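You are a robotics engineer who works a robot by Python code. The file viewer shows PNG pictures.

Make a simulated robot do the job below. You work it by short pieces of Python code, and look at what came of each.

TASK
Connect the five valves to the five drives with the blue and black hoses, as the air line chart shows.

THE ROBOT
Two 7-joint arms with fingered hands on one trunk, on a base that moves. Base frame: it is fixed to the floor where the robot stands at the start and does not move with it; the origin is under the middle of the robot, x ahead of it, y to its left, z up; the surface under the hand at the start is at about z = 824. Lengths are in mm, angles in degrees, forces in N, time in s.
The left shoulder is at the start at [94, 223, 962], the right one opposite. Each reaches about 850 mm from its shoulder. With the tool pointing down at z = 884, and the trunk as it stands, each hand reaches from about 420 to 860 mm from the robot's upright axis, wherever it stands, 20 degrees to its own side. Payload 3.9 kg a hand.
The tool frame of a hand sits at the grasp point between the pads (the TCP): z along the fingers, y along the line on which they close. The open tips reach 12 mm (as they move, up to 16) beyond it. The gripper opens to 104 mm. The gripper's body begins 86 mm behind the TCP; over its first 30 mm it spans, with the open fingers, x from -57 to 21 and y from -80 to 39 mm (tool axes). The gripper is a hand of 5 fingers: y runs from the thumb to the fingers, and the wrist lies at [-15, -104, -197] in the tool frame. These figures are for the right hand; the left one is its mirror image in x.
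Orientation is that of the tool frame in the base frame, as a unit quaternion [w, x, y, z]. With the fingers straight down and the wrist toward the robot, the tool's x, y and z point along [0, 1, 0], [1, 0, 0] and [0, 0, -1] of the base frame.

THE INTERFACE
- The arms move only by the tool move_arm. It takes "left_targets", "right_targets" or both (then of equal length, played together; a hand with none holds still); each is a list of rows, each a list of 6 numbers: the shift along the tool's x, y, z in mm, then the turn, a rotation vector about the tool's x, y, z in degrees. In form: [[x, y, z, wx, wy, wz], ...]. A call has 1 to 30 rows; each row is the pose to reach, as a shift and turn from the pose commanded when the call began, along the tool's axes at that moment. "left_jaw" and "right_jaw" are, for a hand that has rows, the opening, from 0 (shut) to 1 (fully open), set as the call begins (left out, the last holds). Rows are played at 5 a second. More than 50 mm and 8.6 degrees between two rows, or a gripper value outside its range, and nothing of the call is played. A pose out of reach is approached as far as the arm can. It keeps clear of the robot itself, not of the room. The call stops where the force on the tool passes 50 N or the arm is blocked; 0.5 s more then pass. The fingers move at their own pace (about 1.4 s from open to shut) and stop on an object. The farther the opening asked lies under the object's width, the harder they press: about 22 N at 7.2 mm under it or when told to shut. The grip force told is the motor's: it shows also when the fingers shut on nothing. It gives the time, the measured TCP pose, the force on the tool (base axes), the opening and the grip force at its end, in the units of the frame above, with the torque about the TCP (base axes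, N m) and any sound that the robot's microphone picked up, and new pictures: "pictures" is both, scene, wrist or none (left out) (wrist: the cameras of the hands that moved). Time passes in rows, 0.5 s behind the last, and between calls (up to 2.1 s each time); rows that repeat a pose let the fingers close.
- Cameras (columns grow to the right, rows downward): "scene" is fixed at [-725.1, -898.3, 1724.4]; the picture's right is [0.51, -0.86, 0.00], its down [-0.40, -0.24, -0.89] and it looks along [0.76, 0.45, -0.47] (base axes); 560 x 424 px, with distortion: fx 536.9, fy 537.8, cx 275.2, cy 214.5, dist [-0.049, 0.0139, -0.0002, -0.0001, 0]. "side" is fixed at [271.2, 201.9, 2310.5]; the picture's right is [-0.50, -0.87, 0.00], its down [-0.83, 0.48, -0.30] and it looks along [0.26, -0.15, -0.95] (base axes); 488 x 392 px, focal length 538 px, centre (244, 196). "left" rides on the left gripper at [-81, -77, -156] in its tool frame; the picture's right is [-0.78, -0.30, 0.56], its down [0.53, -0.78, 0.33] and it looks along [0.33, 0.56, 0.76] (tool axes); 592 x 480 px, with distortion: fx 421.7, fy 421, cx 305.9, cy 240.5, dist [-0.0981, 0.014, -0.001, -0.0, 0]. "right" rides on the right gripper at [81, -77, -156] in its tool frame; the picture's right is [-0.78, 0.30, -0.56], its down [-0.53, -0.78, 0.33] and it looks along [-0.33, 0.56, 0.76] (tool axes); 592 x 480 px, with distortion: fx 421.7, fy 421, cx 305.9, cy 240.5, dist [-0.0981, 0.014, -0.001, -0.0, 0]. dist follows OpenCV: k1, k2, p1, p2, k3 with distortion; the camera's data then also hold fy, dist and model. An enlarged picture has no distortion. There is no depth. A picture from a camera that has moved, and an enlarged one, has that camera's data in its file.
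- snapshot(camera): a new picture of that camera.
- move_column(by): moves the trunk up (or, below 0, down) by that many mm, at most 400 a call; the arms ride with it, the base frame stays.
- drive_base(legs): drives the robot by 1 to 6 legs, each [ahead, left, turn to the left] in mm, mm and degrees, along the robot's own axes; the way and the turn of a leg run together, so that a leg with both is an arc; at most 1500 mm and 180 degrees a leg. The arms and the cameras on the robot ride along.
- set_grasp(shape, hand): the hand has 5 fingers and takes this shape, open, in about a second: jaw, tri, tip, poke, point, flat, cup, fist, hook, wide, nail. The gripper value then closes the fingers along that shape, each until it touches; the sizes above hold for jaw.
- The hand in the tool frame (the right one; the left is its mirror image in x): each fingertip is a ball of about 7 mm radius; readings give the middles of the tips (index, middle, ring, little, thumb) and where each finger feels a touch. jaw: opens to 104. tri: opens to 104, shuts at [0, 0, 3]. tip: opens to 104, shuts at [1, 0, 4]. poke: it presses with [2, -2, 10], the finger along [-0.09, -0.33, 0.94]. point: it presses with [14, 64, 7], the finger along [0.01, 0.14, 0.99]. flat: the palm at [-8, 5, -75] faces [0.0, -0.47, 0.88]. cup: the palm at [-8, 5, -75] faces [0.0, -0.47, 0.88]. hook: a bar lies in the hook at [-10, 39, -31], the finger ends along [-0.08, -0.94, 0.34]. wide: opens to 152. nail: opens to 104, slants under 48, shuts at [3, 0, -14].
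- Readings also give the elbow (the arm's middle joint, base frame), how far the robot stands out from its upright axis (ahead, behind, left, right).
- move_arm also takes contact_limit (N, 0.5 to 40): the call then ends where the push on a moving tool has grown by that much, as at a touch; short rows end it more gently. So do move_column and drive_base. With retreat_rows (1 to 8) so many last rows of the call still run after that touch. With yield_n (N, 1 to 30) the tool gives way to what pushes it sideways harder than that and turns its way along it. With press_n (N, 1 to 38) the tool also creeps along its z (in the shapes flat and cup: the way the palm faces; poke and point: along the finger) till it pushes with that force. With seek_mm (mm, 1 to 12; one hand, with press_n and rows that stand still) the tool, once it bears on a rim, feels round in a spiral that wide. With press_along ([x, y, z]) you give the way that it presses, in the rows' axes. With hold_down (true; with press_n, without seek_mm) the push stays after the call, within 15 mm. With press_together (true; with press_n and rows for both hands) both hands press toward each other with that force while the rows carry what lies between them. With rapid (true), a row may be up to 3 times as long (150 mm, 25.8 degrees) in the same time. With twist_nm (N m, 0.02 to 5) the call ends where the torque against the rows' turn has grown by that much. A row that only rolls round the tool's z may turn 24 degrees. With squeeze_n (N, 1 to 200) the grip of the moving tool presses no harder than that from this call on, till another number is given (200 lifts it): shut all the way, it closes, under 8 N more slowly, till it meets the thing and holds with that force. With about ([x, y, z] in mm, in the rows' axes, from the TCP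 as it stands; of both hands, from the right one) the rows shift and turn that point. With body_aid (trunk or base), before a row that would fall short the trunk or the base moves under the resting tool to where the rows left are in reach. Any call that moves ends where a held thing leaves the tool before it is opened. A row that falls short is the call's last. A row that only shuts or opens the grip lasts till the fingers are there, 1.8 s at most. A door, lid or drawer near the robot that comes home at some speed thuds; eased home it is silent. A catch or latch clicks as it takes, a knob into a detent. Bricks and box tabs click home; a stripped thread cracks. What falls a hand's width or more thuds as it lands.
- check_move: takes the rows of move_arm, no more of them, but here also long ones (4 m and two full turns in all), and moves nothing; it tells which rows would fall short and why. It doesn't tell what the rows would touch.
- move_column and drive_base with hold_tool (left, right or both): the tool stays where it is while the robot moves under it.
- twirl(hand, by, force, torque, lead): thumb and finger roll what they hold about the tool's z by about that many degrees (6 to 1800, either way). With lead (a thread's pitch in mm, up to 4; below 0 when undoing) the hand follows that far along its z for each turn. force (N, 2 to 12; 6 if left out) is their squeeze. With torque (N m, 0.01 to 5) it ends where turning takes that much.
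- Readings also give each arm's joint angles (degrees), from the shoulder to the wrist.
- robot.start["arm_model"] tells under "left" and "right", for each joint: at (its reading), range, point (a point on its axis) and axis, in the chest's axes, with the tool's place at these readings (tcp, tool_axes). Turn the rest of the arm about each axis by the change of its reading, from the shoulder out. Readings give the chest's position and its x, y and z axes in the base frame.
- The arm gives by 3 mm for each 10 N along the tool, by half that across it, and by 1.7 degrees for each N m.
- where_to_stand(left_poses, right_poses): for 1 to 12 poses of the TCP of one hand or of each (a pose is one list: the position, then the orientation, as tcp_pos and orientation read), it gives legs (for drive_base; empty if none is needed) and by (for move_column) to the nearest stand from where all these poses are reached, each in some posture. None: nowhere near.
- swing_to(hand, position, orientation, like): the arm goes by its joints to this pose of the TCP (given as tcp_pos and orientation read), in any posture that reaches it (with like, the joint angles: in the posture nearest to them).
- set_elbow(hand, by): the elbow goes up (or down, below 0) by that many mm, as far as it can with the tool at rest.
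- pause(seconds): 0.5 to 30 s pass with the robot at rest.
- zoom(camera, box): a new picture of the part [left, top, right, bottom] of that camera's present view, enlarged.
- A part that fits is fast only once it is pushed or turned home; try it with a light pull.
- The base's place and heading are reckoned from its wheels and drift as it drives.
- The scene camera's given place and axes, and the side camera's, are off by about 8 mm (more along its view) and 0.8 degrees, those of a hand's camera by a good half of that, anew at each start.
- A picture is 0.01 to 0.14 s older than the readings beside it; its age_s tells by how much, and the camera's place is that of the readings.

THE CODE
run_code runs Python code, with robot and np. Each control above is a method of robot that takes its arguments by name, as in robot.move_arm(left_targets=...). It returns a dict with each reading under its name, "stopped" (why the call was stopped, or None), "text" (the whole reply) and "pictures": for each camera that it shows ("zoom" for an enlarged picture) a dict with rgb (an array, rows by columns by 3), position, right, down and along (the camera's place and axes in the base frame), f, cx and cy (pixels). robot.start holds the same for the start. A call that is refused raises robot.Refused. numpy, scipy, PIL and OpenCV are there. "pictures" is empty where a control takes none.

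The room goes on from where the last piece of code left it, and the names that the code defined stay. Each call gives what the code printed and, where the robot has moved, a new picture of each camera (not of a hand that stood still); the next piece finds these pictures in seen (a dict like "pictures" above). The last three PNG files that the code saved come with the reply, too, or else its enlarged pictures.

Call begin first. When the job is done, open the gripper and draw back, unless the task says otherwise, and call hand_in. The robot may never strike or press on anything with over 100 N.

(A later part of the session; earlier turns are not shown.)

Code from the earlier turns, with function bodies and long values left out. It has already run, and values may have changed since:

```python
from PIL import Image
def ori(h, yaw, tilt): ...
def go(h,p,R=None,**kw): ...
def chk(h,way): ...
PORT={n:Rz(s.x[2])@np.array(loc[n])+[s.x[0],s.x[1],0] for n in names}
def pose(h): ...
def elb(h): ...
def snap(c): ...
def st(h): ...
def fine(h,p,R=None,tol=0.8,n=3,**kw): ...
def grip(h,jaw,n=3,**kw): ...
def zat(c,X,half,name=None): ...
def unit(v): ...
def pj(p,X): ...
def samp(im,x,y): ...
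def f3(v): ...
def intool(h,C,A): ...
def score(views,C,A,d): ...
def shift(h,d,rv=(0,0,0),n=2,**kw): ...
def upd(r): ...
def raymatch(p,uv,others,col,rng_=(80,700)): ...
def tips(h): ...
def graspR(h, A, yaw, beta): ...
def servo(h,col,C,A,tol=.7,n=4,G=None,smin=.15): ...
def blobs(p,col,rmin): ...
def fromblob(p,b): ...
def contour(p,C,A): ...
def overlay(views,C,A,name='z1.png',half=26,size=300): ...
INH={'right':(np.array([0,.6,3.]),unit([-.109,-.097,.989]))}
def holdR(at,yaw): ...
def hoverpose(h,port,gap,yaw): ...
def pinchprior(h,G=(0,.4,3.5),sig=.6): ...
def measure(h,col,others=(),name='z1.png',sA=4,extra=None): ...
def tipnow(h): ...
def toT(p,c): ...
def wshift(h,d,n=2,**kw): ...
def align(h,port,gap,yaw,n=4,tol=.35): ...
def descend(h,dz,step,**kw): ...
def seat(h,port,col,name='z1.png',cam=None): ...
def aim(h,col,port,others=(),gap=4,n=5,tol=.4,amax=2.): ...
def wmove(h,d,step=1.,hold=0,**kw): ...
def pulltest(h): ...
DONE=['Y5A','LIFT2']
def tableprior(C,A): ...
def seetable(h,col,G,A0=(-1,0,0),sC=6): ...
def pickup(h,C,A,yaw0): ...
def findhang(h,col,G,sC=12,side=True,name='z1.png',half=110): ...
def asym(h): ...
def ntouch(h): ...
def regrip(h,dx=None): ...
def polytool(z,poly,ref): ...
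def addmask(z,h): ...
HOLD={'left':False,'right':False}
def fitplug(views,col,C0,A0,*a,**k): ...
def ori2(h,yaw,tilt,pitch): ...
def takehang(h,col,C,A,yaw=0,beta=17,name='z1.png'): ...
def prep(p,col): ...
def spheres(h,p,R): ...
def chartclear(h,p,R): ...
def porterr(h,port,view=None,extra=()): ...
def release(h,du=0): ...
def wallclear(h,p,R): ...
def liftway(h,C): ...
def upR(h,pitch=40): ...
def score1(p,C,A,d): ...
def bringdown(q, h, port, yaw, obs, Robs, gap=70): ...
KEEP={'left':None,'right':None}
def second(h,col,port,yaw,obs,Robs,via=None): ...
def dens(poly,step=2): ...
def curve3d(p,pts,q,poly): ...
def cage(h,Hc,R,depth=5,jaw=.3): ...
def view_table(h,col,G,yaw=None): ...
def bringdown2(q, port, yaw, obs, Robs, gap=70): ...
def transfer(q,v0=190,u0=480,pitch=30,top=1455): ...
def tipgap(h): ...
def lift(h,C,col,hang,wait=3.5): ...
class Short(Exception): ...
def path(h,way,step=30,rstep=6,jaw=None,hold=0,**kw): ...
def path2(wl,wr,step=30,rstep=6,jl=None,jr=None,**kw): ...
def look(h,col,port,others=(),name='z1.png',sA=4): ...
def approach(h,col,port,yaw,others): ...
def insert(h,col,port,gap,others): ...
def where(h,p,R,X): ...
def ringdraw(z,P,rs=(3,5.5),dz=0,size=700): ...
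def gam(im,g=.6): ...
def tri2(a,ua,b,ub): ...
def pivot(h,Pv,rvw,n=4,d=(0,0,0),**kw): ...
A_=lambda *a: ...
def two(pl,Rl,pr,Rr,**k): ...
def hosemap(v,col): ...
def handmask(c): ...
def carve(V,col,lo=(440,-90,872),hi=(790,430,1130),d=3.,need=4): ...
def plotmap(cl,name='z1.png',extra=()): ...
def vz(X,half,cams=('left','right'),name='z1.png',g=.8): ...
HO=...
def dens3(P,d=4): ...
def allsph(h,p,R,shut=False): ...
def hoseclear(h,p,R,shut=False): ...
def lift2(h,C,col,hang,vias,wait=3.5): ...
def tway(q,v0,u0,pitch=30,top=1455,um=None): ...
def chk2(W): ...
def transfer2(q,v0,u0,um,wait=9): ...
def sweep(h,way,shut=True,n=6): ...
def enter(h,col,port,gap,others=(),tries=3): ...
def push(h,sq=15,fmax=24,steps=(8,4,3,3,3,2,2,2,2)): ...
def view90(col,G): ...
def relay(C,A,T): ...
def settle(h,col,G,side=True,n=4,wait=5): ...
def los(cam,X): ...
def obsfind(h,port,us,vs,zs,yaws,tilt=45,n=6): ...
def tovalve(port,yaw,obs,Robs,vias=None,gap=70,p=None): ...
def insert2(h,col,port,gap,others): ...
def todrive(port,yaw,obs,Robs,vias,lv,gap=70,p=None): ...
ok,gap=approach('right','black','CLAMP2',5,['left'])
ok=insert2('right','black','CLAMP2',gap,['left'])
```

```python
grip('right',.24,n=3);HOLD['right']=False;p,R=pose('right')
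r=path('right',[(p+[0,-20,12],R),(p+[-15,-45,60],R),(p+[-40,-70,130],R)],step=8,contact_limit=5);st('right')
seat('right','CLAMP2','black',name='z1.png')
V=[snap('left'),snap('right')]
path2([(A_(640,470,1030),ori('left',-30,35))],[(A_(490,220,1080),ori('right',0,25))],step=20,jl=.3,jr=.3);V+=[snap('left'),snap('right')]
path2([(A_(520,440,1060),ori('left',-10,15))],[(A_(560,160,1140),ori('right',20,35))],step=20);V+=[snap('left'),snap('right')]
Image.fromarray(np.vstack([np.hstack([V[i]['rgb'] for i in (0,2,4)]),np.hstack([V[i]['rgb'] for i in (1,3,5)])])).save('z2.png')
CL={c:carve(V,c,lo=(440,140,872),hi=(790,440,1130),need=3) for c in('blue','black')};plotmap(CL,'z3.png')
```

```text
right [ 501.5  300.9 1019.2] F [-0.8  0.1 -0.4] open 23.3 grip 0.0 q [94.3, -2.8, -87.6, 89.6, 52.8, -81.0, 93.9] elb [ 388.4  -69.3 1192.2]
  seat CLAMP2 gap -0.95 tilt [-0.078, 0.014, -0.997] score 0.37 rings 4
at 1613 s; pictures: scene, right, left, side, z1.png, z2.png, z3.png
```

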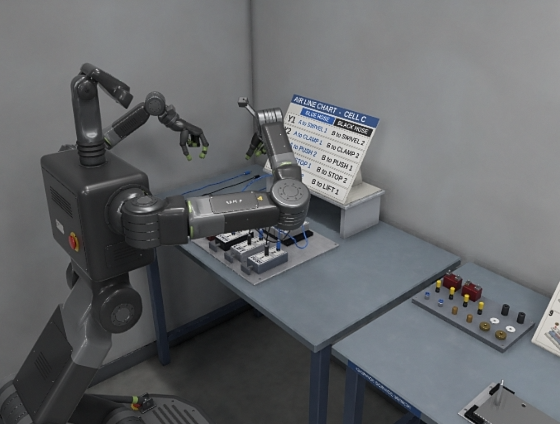

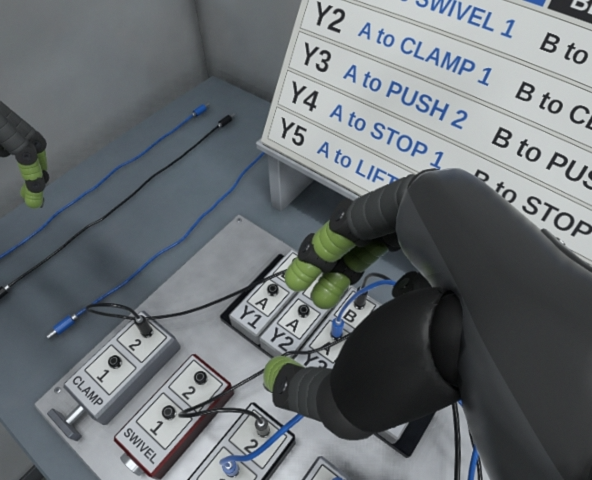

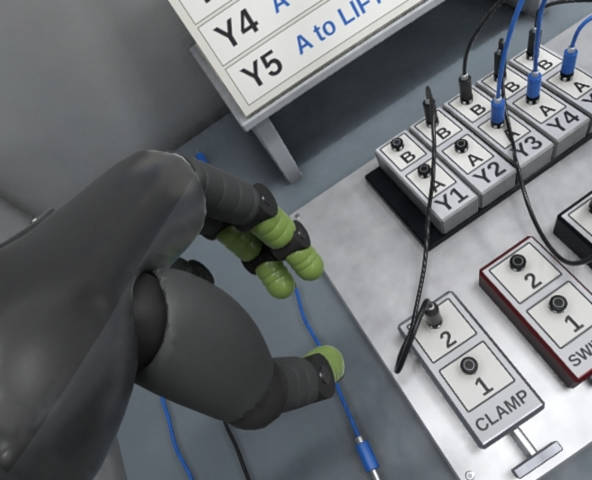

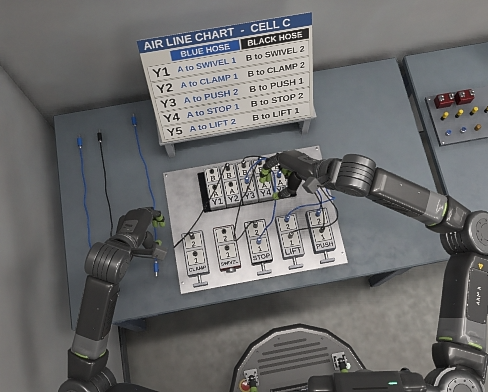

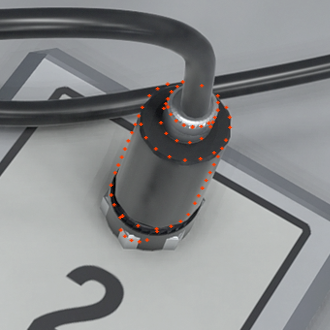

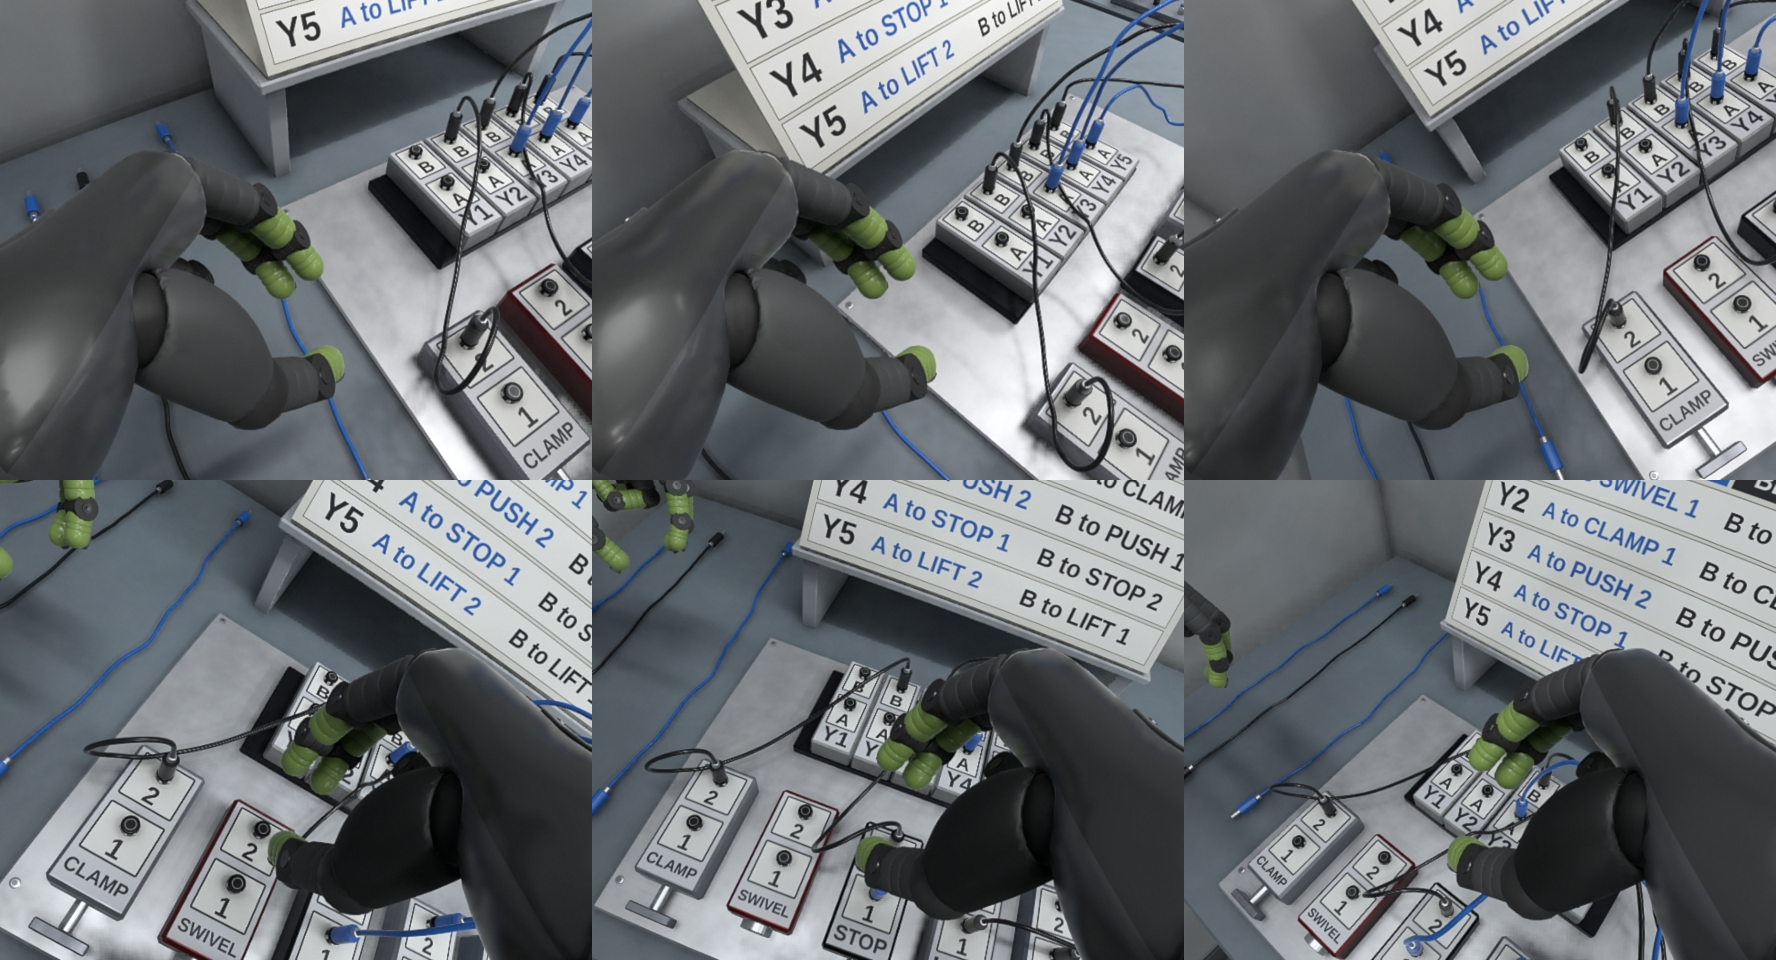

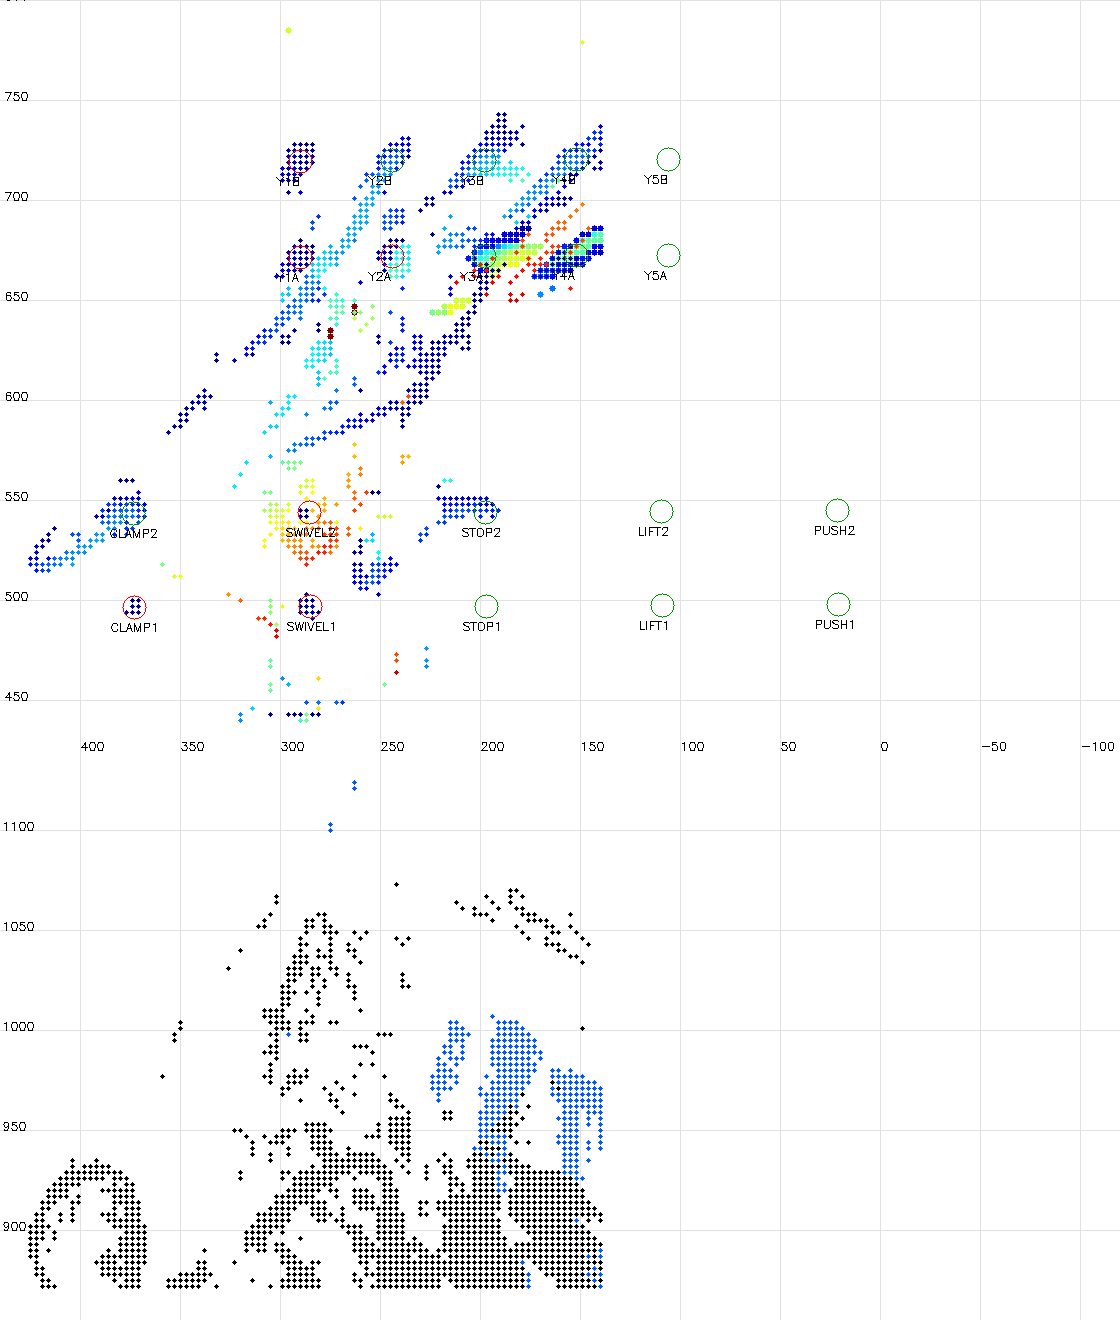

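```python
HO['CLAMP2']=[(720,244,912),(705,253,938),(680,265,935),(660,283,925),(630,308,900),(595,345,875),(560,385,863),(530,418,875),(518,422,900),(525,403,930),(540,382,925),(544,373,905)]
path2([(A_(550,460,990),ori('left',-40,0))],[(A_(470,60,1130),ori('right',0,25))],step=20)
C,A,s=view_table('left','blue',[487,487]);st('left')
```

```text
table plug [484.8 489.3 827.5] [-0.995, 0.099, -0.0] 0.65
left [520.8 496.4 899.2] F [-0.3 -0.1  0.4] open 27.8 grip 0.1 q [45.8, 54.5, -28.6, 75.6, 94.9, -88.9, -67.8] elb [ 211.5  603.3 1046.5]
at 1618 s; pictures: scene, right, left, side, z1.png
```

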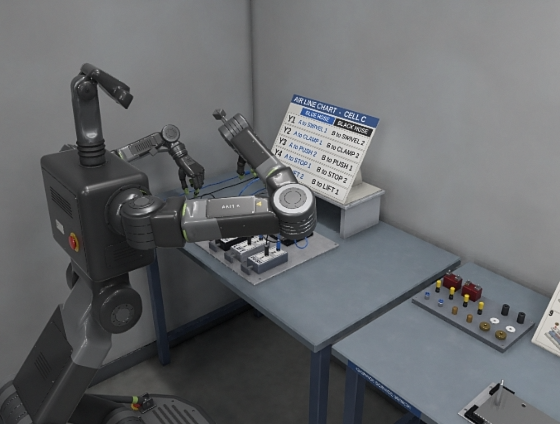

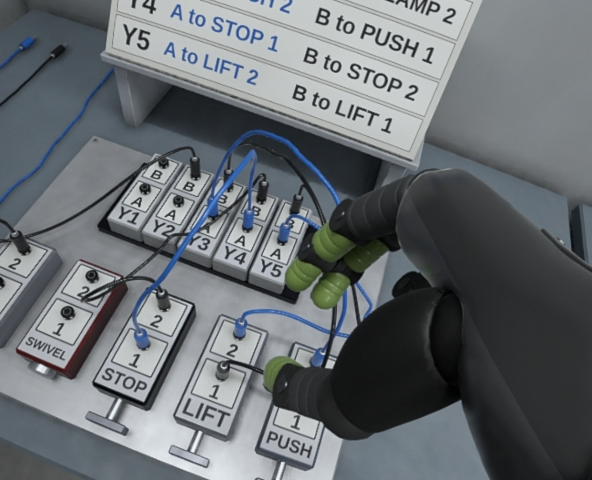

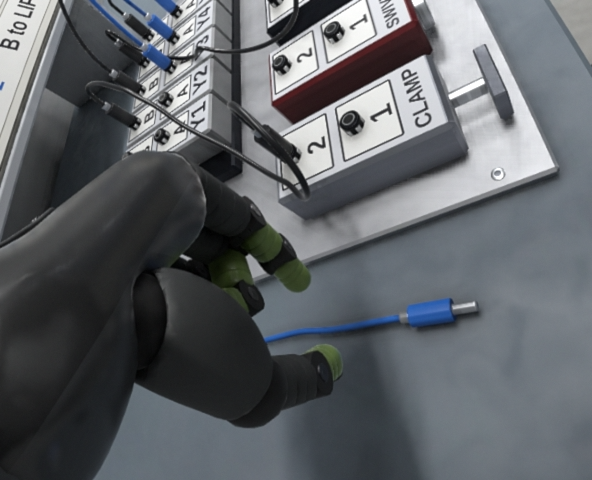

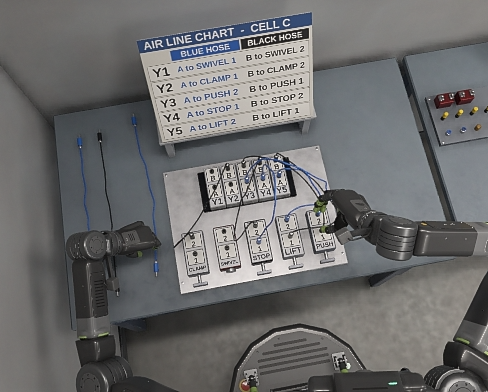

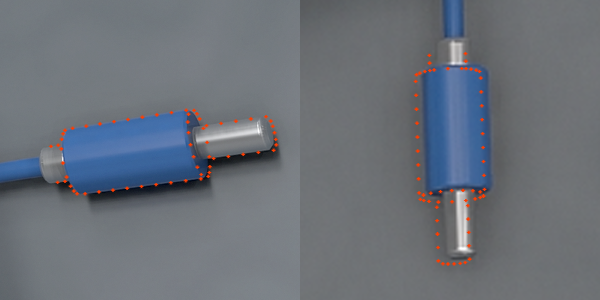

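```python
liftway0=liftway
def liftway(h,C):
    if h=='right': return liftway0(h,C)
    u,v=C[:2]
    return [(A_(u+40,v-8,950),ori(h,-78,22)),(A_(590,460,1080),ori(h,-45,48)),(A_(610,455,1250),ori(h,-15,78)),(A_(590,445,1400),ori(h,0,90))]
yw=pickup('left',C,A,-90);print(yw,tipgap('left'),ntouch('left'));st('left')
w=liftway('left',C)+[(A_(545,410,1478),ori('left',0,90)),(A_(475,320,1480),ori('left',0,90))]
t=chk('left',w);print(t[:150],[round(wallclear('left',*x)) for x in w])
if t.startswith('every'):
    C,A,s,mv=lift2('left',C,'blue',[475,320,1480],[(545,410,1478)],wait=9);print(C,A,s,mv);st('left')
```

```text
touch [485.4 488.6 832.3] [0.  0.  0.8] True
left open 5.7 grip 5.3 [[-0.5, 11.1, 3.3], [9.1, -2.8, -53.3], [-0.7, -13.0, 2.5]] [[-1.1, 5.3, 7.0], None, None, None, [-0.4, -6.8, 5.3]]
left open 5.4 grip 4.9 [[-0.5, 11.1, 3.3], [9.3, -1.7, -57.0], [-0.7, -13.0, 2.5]] [[-0.9, 4.5, 6.3], None, None, None, [-0.1, -6.8, 6.2]]
-95.70288423922182 24.1141037569303 2
left [486.1 490.5 856.4] F [0.1 0.5 0. ] open 5.4 grip 4.9 q [42.8, 52.7, -30.7, 73.8, 96.5, -96.1, -87.1] elb [ 207.4  594.  1031.8]
left hand would fall short: row 2, 3 (row 2: joint 6 at its end (1 is at the shoulder); short by 30.0 mm and 8.0 degrees; another posture of the arm r [94, 51, 24, 53, 88, 178]
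at 1627 s; pictures: scene, left, side
```

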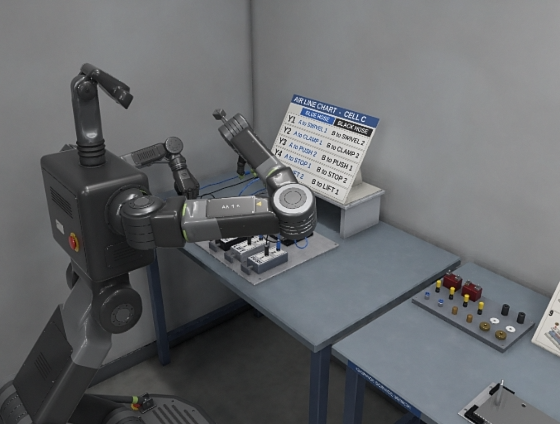

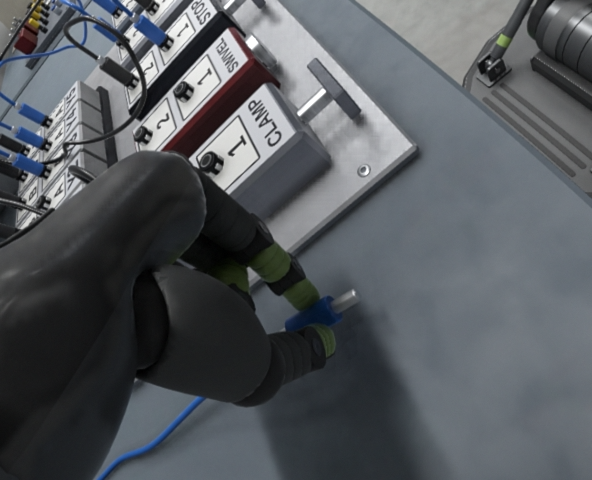

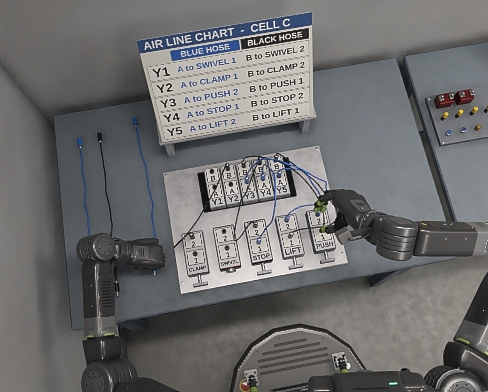

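```python
def mkway(C,a,b,c):
    h='left';u,v=C[:2]
    return [(A_(u+40,v-8,950),ori(h,*a)),(A_(590,455,1080),ori(h,*b)),(A_(605,450,1250),ori(h,*c)),(A_(590,440,1400),ori(h,0,90))]
good=None
for a,b,c in [((-70,20),(-28,42),(-3,72)),((-60,18),(-15,40),(5,70)),((-50,15),(0,40),(10,70))]:
    w=mkway(C,a,b,c)+[(A_(545,410,1478),ori('left',0,90)),(A_(475,320,1480),ori('left',0,90))]
    t=chk('left',w);print(t[:170],[round(wallclear('left',*x)) for x in w])
    if t.startswith('every') and good is None: good=(a,b,c)
print(good)
if good:
    liftway=lambda h,C: liftway0(h,C) if h=='right' else mkway(C,*good)
    C,A,s,mv=lift2('left',C,'blue',[475,320,1480],[(545,410,1478)],wait=9);print(C,A,s,mv);st('left')
```

```text
every row is in reach
left fingertips at the last pose, as now bent (base frame): [[562.0, 128.0, 1480.0], [571.0, 190.0, 1470.0], [569.0, 197.0, 1454.0], [570.0, 202.0,  [88, 65, 48, 58, 88, 178]
every row is in reach
left fingertips at the last pose, as now bent (base frame): [[562.0, 128.0, 1480.0], [571.0, 190.0, 1470.0], [569.0, 197.0, 1454.0], [570.0, 202.0,  [86, 80, 65, 58, 88, 178]
every row is in reach
left fingertips at the last pose, as now bent (base frame): [[562.0, 128.0, 1480.0], [571.0, 190.0, 1470.0], [569.0, 197.0, 1454.0], [570.0, 202.0,  [92, 102, 76, 58, 88, 178]
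((-70, 20), (-28, 42), (-3, 72))
left open 4.3 grip 3.3 [[-0.9, 9.6, 4.5], [9.2, -2.6, -54.4], [-0.1, -12.1, 3.3]] [[-1.4, 4.2, 5.5], None, None, None, [-0.4, -7.1, 6.3]]
left open 4.3 grip 3.0 [[-0.9, 9.6, 4.5], [9.2, -2.6, -54.4], [-0.1, -12.1, 3.3]] [[-0.8, 5.1, 6.2], None, None, None, [0.5, -7.2, 6.6]]
  hang [ 478.7  316.6 1020.3] -> [ 477.2  315.4 1023.5] [0.005, 0.023, -1.0] [0.51, 0.33]
[ 477.2  315.4 1023.5] [ 0.  0. -1.] 0.51 3.76656544231297
left [ 475.6  321.  1480.6] F [ 0.  -0.1  0.4] open 4.3 grip 3.0 q [88.3, 48.7, -18.6, 94.5, 101.5, -68.7, 87.5] elb [ 281.5  581.7 1184.4]
at 1650 s; pictures: scene, right, left, side, z3.png
```

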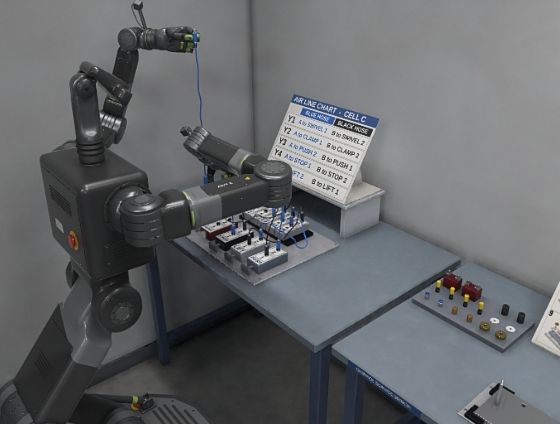

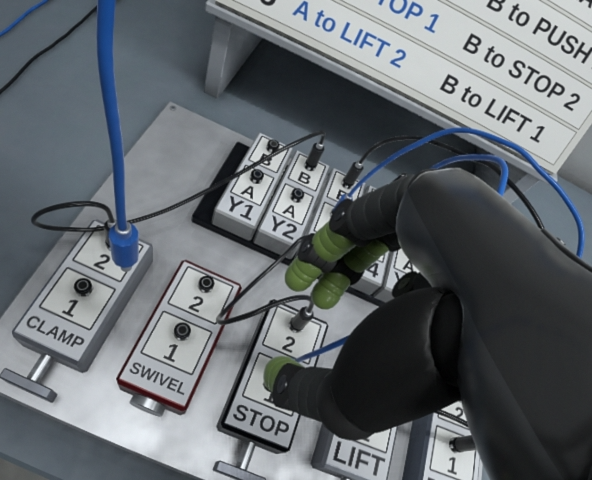

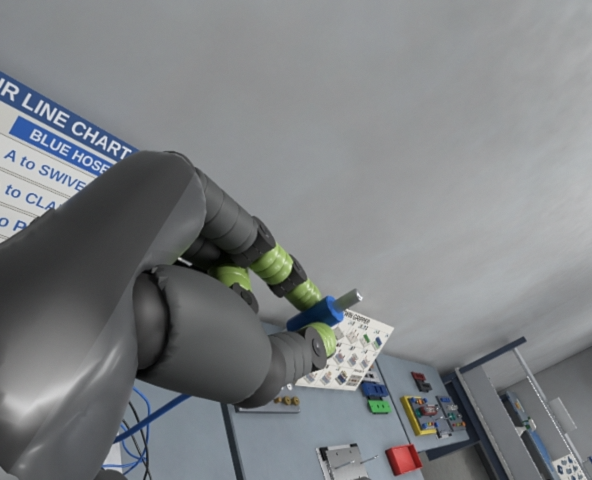

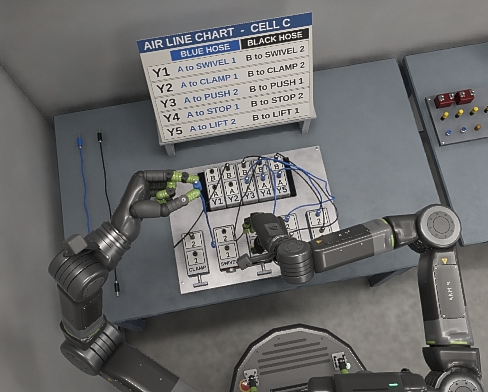

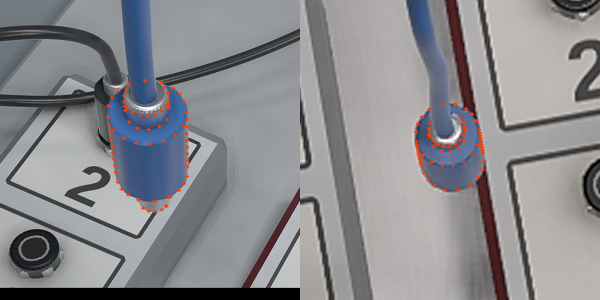

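```python
upd(robot.pause(seconds=2))
ok=takehang('right','blue',C,A);print(ok,asym('right'),INH['right'])
print(chk2(tway('right',225,497,um=565))[:250])
```

```text
servo [-0.4  1.   5.1] [-0.368, -0.013, 0.93] 0.45
right open 4.4 grip 6.8 [[8.5, 8.6, 4.2], [-8.3, 9.9, 3.6], [-1.1, -10.6, 3.3]] [[5.5, 5.2, 2.2], [-4.5, 6.3, 7.1], None, None, [0.4, -5.0, 2.8]]
  in hand [-0.1  0.3  1.8] [-0.329, -0.015, 0.944] tip [-8.5 -0.1 25.8] [0.31]
True -1.3000000000000007 (array([-0.1,  0.3,  1.8]), array([-0.3, -0. ,  0.9]))
every row is in reach
left fingertips at the last pose, as now bent (base frame): [[576.0, 221.0, 1231.0], [583.0, 280.0, 1216.0], [582.0, 286.0, 1199.0], [582.0, 291.0, 1188.0], [556.0, 230.0, 1229.0]]
right fingertips at the last pose, as now bent
at 1658 s; pictures: scene, right, side, z1.png
```

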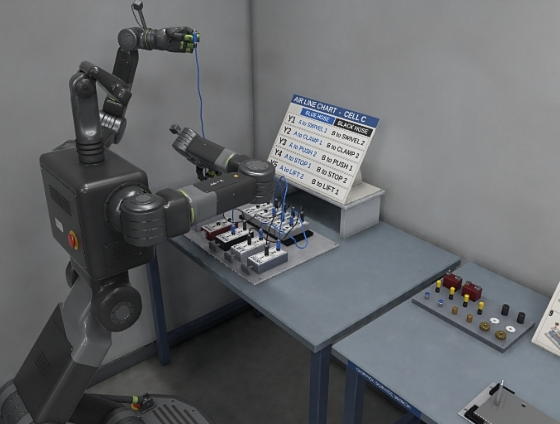

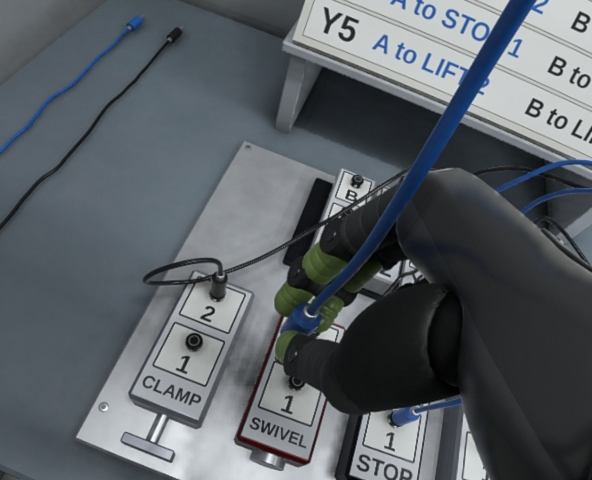

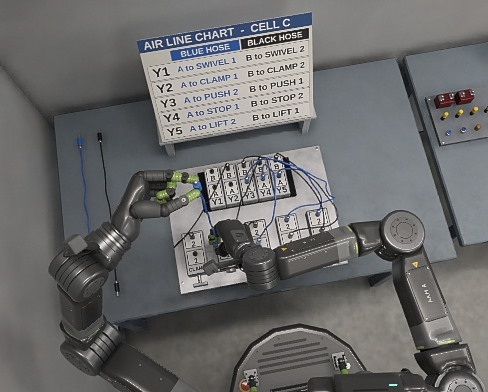

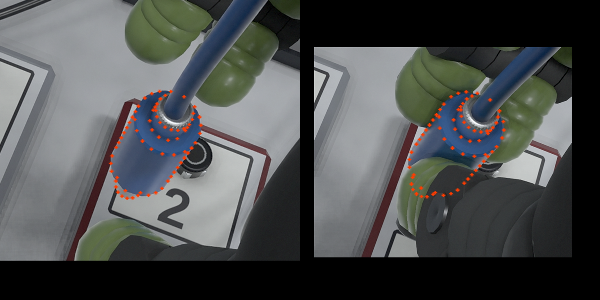

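```python
G=transfer2('right',225,497,565,wait=11);st('left')
C,A,s,mv=findhang('left','blue',G,sC=13,half=130,side=False);print(C,A,s,mv)
if s>.3 and mv<5:
    ok=takehang('left','blue',C,A);print(ok,asym('left'),INH['left'])
```

```text
dists [286, 267, 291]
right open 4.6 grip 6.9 [[8.5, 8.6, 4.2], [-8.3, 9.4, 3.5], [1.0, -10.8, 3.3]] [[6.5, 5.0, 3.0], [-3.7, 5.9, 6.4], None, None, [0.2, -5.0, 3.3]]
right open 4.0 grip 6.6 [[8.5, 8.6, 4.2], [-9.2, 8.7, 3.9], [-0.2, -11.0, 2.7]] [[4.7, 4.2, 3.0], [-6.2, 5.6, 3.6], None, None, [-0.2, -4.2, 2.7]]
left [ 453.1  346.5 1040.7] F [ 0.4  0.3 -0.1] open 32.8 grip 0.0 q [41.0, 62.1, -20.1, 129.8, 69.0, -82.1, 56.8] elb [ 175.1  626.9 1068.8]
  hang [ 469.5  226.1 1008.1] -> [ 468.9  225.2 1007.9] [-0.005, -0.045, -0.999] [0.58]
[ 468.9  225.2 1007.9] [-0. -0. -1.] 0.58 1.1193038974468996
  servo [-0.6  1.6  2.9] [0.335, 0.001, 0.942] 0.46
left open 5.7 grip 6.7 [[-9.1, 7.1, 3.5], [8.5, 8.2, 3.2], [-0.3, -10.2, 2.1]] [[-5.4, 4.4, 3.2], [5.0, 5.8, 4.8], None, None, [0.4, -5.7, 2.9]]
  in hand [-1.2  1.  -0.2] [0.271, -0.114, 0.956] tip [ 5.7 -1.9 24.2] [0.4]
True -1.0999999999999996 (array([-1.2,  1. , -0.2]), array([ 0.3, -0.1,  1. ]))
at 1701 s; pictures: scene, right, left, side, z1.png
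```

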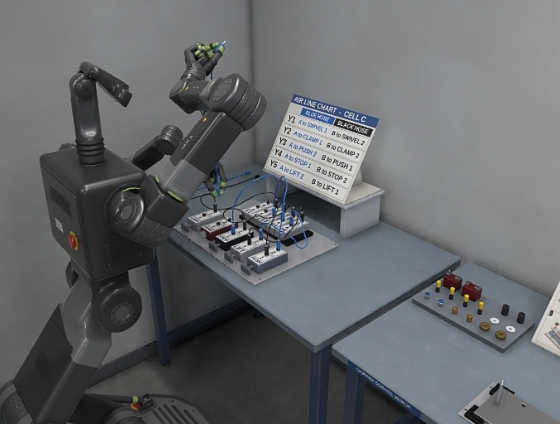

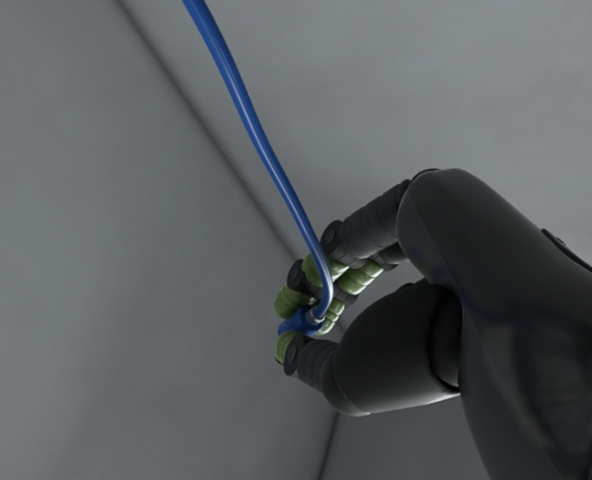

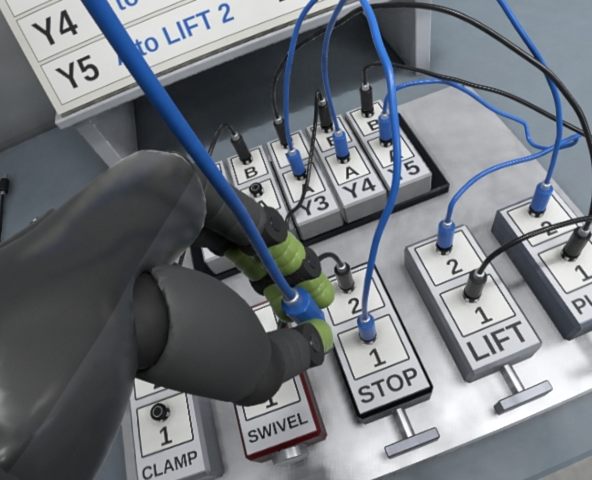

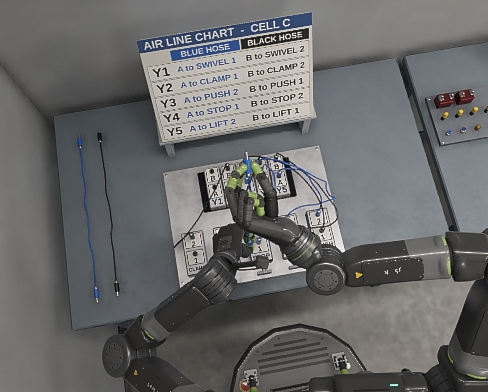

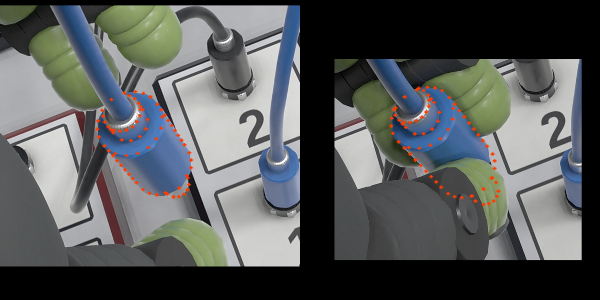

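```python
grip('left',.2,n=3);shift('left',[-1.2,0,-3],n=3);upd(robot.pause(seconds=.6));grip('left',0,n=6,squeeze_n=7);tips('left')
if abs(asym('left'))>2.3: regrip('left')
c,a,s,vs=measure('left','blue',name='z2.png',sA=6);print(asym('left'))
for yaw in (-30,-15,0,15):
    for gap in (70,40,13,-12):
        p,R=hoverpose('left','Y2A',gap,yaw);print('L',yaw,gap,hoseclear('left',p,R,True))
obsfind('right','Y2A',range(520,680,20),range(0,130,25),(1080,1100,1120),(0,15,30))
```

```text
left open 3.3 grip 7.3 [[-8.5, 9.1, 4.0], [8.5, 10.5, 4.0], [0.3, -8.9, 3.6]] [[-5.7, 4.8, 3.0], [5.4, 7.1, 6.0], None, None, [-0.2, -3.5, 3.6]]
  in hand [-2.1  1.1 -0.4] [0.297, -0.065, 0.953] tip [ 5.5 -0.5 23.9] [0.41]
-1.4000000000000004
L -30 70 {'CLAMP2': (23, 11)}
L -30 40 {'CLAMP2': (3, 11)}
L -30 13 {'CLAMP2': (-1, 14)}
L -30 -12 {'CLAMP2': (-7, 5)}
L -15 70 {'CLAMP2': (23, 11)}
L -15 40 {'CLAMP2': (1, 11)}
L -15 13 {'CLAMP2': (-5, 14)}
L -15 -12 {'CLAMP2': (-6, 5)}
L 0 70 {'CLAMP2': (22, 11)}
L 0 40 {'CLAMP2': (0, 11)}
L 0 13 {'CLAMP2': (-6, 14)}
L 0 -12 {'CLAMP2': (-9, 4)}
L 15 70 {'CLAMP2': (23, 11)}
L 15 40 {'CLAMP2': (0, 11)}
L 15 13 {'CLAMP2': (-7, 14)}
L 15 -12 {'STOP1': (24, 8), 'STOP2': (23, 15), 'CLAMP2': (-8, 4)}
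(np.float64(3.6), 18, (660, 125, 1080), 0, [215.0, 385.0], array([ 584.,   72., 1249.]))
(np.float64(3.1), 22, (660, 125, 1100), 0, [222.0, 393.0], array([ 584.,   72., 1269.]))
(np.float64(3.0), 22, (640, 125, 1100), 0, [231.0, 372.0], array([ 564.,   72., 1269.]))
(np.float64(3.0), 15, (660, 125, 1100), 15, [241.0, 364.0], array([ 601.,   54., 1269.]))
(np.float64(2.9), 22, (620, 125, 1100), 0, [239.0, 353.0], array([ 544.,   72., 1269.]))
(np.float64(2.9), 15, (640, 125, 1100), 15, [253.0, 347.0], array([ 581.,   54., 1269.]))
at 1710 s; pictures: scene, left, side, z2.png
```

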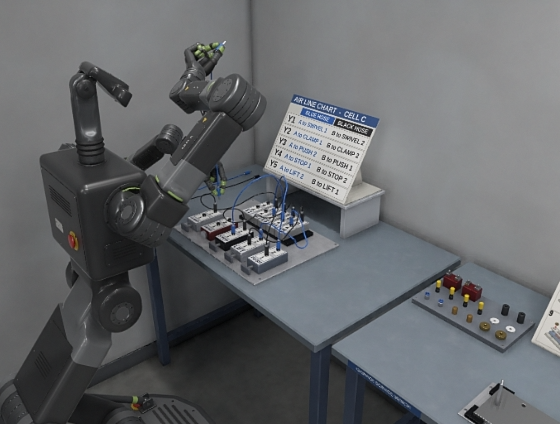

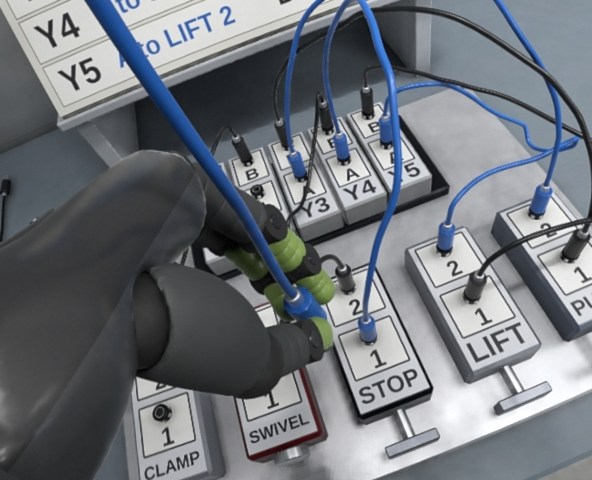

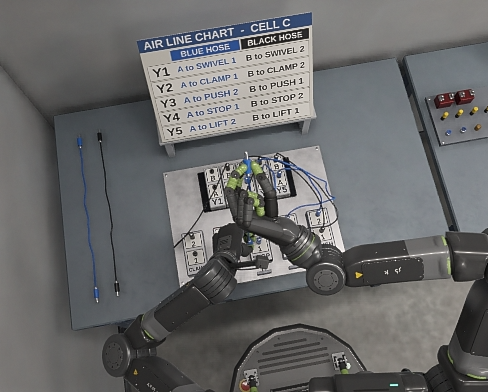

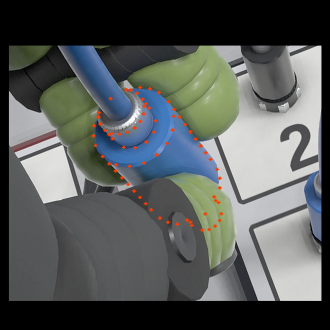

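```python
INH['left']=(A_(-1,1.1,2.5),unit([.27,-.07,.96]))
obs=A_(640,60,1110);Robs=ori('right',8,48);cam=where('right',obs,Robs,PORT['Y2A']);print(cam,los(cam[1],PORT['Y2A']+[0,0,5]),los(cam[1],PORT['Y2A']+[0,0,25]))
p,R=hoverpose('left','Y2A',72,-15)
tovalve('Y2A',-15,obs,Robs,vias=[(485,280,1060),(580,275,1055),p+[-15,5,35]],p=p+[-3,-3,0])
KEEP['left']=None;print(look('left','blue','Y2A',['right'],sA=7))
```

```text
([209.0, 350.0], array([ 573.6,  -11.9, 1276.3])) 7.337820787571774 0.6932709178932908
{} {} [337, 248, 242, 227]
left open 3.4 grip 6.9 [[-8.5, 9.1, 4.0], [8.5, 10.5, 4.0], [0.3, -8.9, 3.6]] [[-5.9, 5.1, 3.0], [5.7, 6.7, 5.4], None, None, [-0.1, -3.2, 3.4]]
right open 3.4 grip 6.3 [[8.9, 6.7, 3.8], [-8.3, 7.9, 3.3], [-0.4, -10.6, 2.2]] [[5.4, 4.1, 2.4], [-6.3, 4.9, 3.8], None, None, [-0.1, -4.4, 2.9]]
  look Y2A ct [-0.9  2.9  1.3] at [0.286, -0.045, 0.957] | d [1.46, 4.41, -76.16] ang 1.9 sc [0.41, 0.3] rings [2, 6]
(array([  1.5,   4.4, -76.2]), array([ 0.,  0., -1.]), 0.41)
at 1723 s; pictures: scene, right, left, side, z1.png
```

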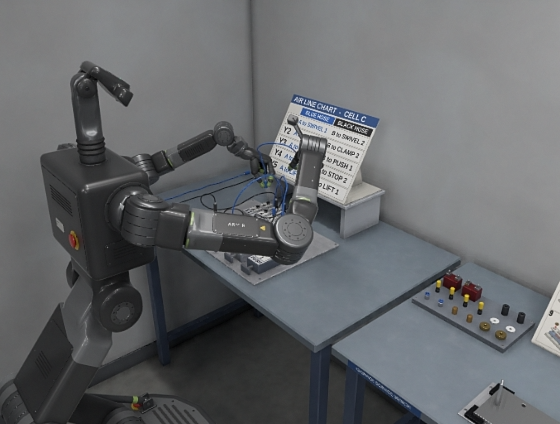

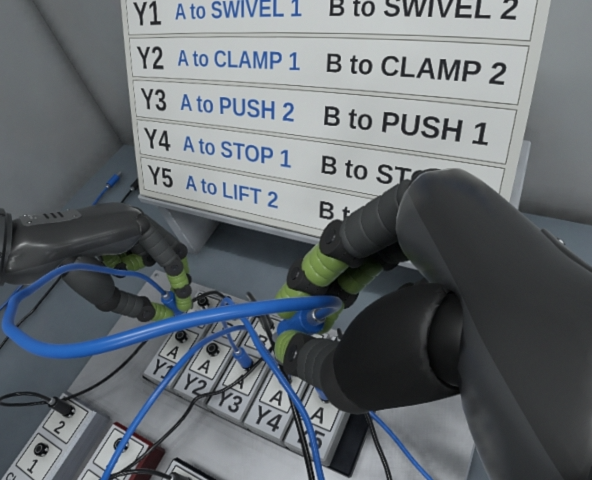

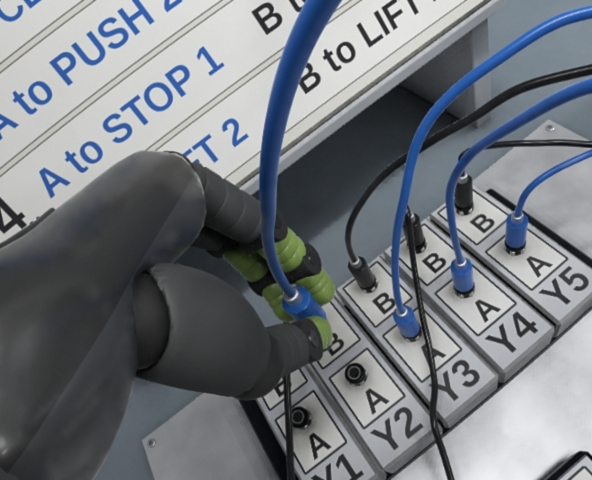

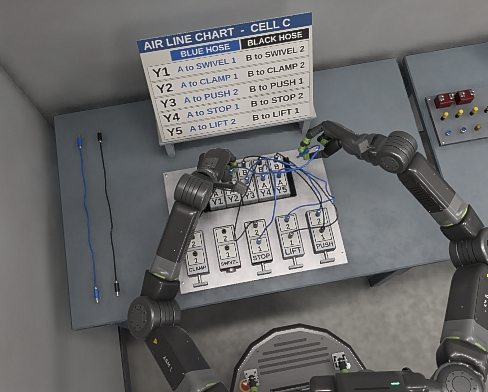

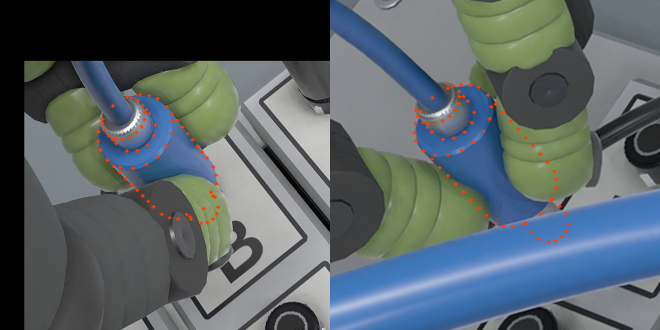

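```python
p,R=hoverpose('left','Y2A',30,-15);p2,_=hoverpose('left','Y2A',13,-15)
print(sweep('left',[(p+[-4,-6,0],R),(p2,R)]))
path('left',[(p+[-4,-6,0],R),(p2,R)],step=8,rstep=3,contact_limit=4);tips('left');tips('right');st('left')
print(look('left','blue','Y2A',['right'],sA=5))
Image.fromarray(snap('right')['rgb']).save('z2.png')
```

```text
{'CLAMP2': (-5, 14), 'PUSH2': (23, 10)}
left open 3.4 grip 7.1 [[-8.5, 9.1, 4.0], [8.5, 10.5, 4.0], [0.3, -8.9, 3.6]] [[-6.8, 4.8, 3.5], [6.3, 6.1, 5.1], None, None, [0.4, -2.9, 2.6]]
right open 3.4 grip 6.9 [[8.9, 6.7, 3.8], [-8.3, 7.9, 3.3], [-0.4, -10.6, 2.2]] [[4.5, 4.3, 3.0], [-6.3, 4.6, 4.3], None, None, [-0.2, -5.6, 3.4]]
left [669.5 245.3 916.6] F [-0.1  0.8  0.2] open 3.4 grip 7.1 q [56.6, 26.1, -42.0, 75.6, 54.0, -64.7, 20.1] elb [ 312.5  472.4 1018. ]
  look Y2A ct [-1.7  2.2 -0.2] at [0.286, -0.017, 0.958] | d [-0.22, 0.72, -12.88] ang 1.5 sc [0.4, 0.07] rings [0, 1]
(array([ -0.2,   0.7, -12.9]), array([ 0., -0., -1.]), 0.4)
at 1726 s; pictures: scene, left, side, z1.png, z2.png
```

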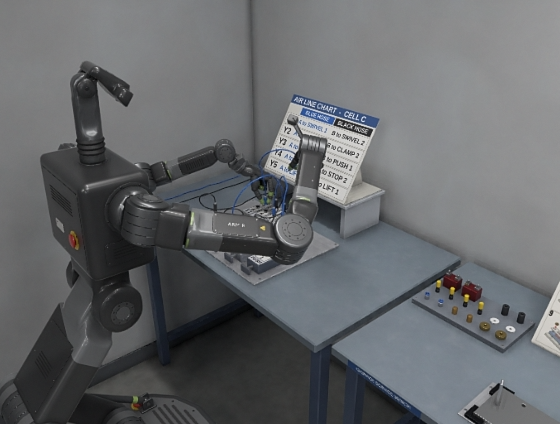

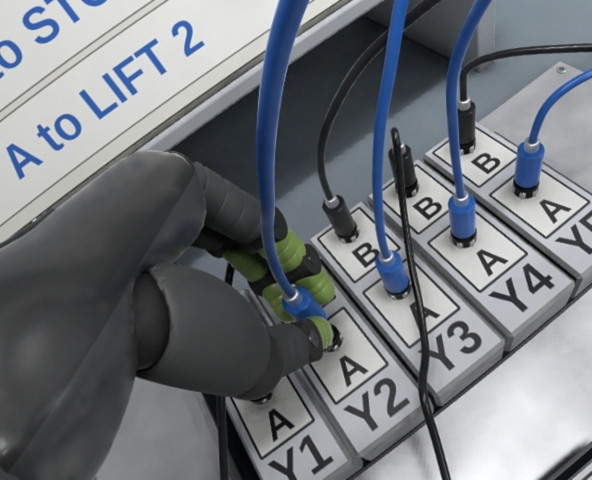

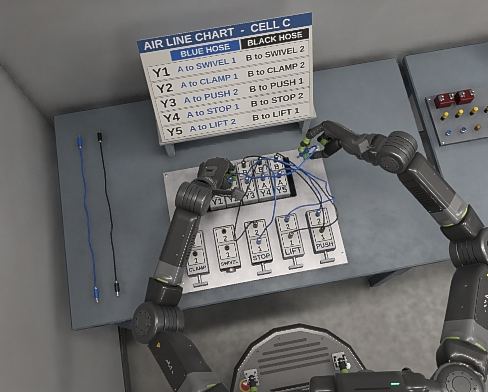

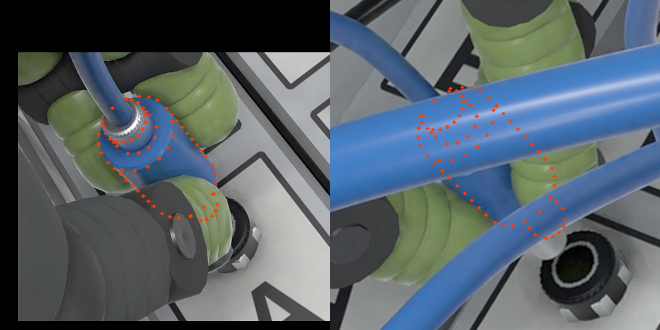

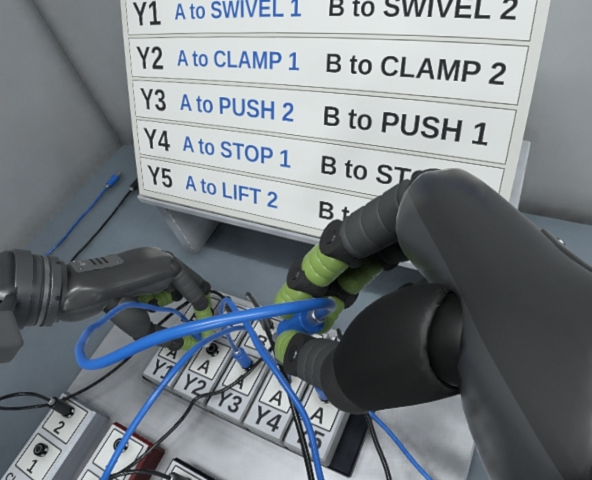

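```python
obs=A_(665,110,1105);Robs=ori('right',-2,46);print(where('right',obs,Robs,PORT['Y2A']+[0,0,15]),hoseclear('right',obs,Robs,True),chartclear('right',obs,Robs))
go('right',obs,Robs,step=8,rstep=3);tips('right');tips('left')
INH['left']=(A_(-.9,2.6,1.5),unit([.286,-.04,.957]))
print(look('left','blue','Y2A',['right'],sA=5))
```

```text
([208.0, 400.0], array([ 587.3,   56.6, 1273.4])) {} 157.96662061404254
right open 3.4 grip 7.0 [[8.9, 6.7, 3.8], [-8.3, 7.9, 3.3], [-0.4, -10.6, 2.2]] [[4.9, 3.7, 3.1], [-6.2, 4.6, 3.9], None, None, [0.3, -5.5, 3.1]]
left open 3.4 grip 6.9 [[-8.5, 9.1, 4.0], [8.5, 10.5, 4.0], [0.3, -8.9, 3.6]] [[-5.8, 5.0, 2.9], [5.7, 6.4, 5.9], None, None, [0.4, -2.9, 2.1]]
  look Y2A ct [-1.6  2.2 -0. ] at [0.277, -0.039, 0.96] | d [0.51, 0.61, -12.69] ang 0.9 sc [0.43, 0.24] rings [0, 0]
(array([  0.5,   0.6, -12.7]), array([ 0., -0., -1.]), 0.43)
at 1728 s; pictures: scene, right, side, z1.png
```

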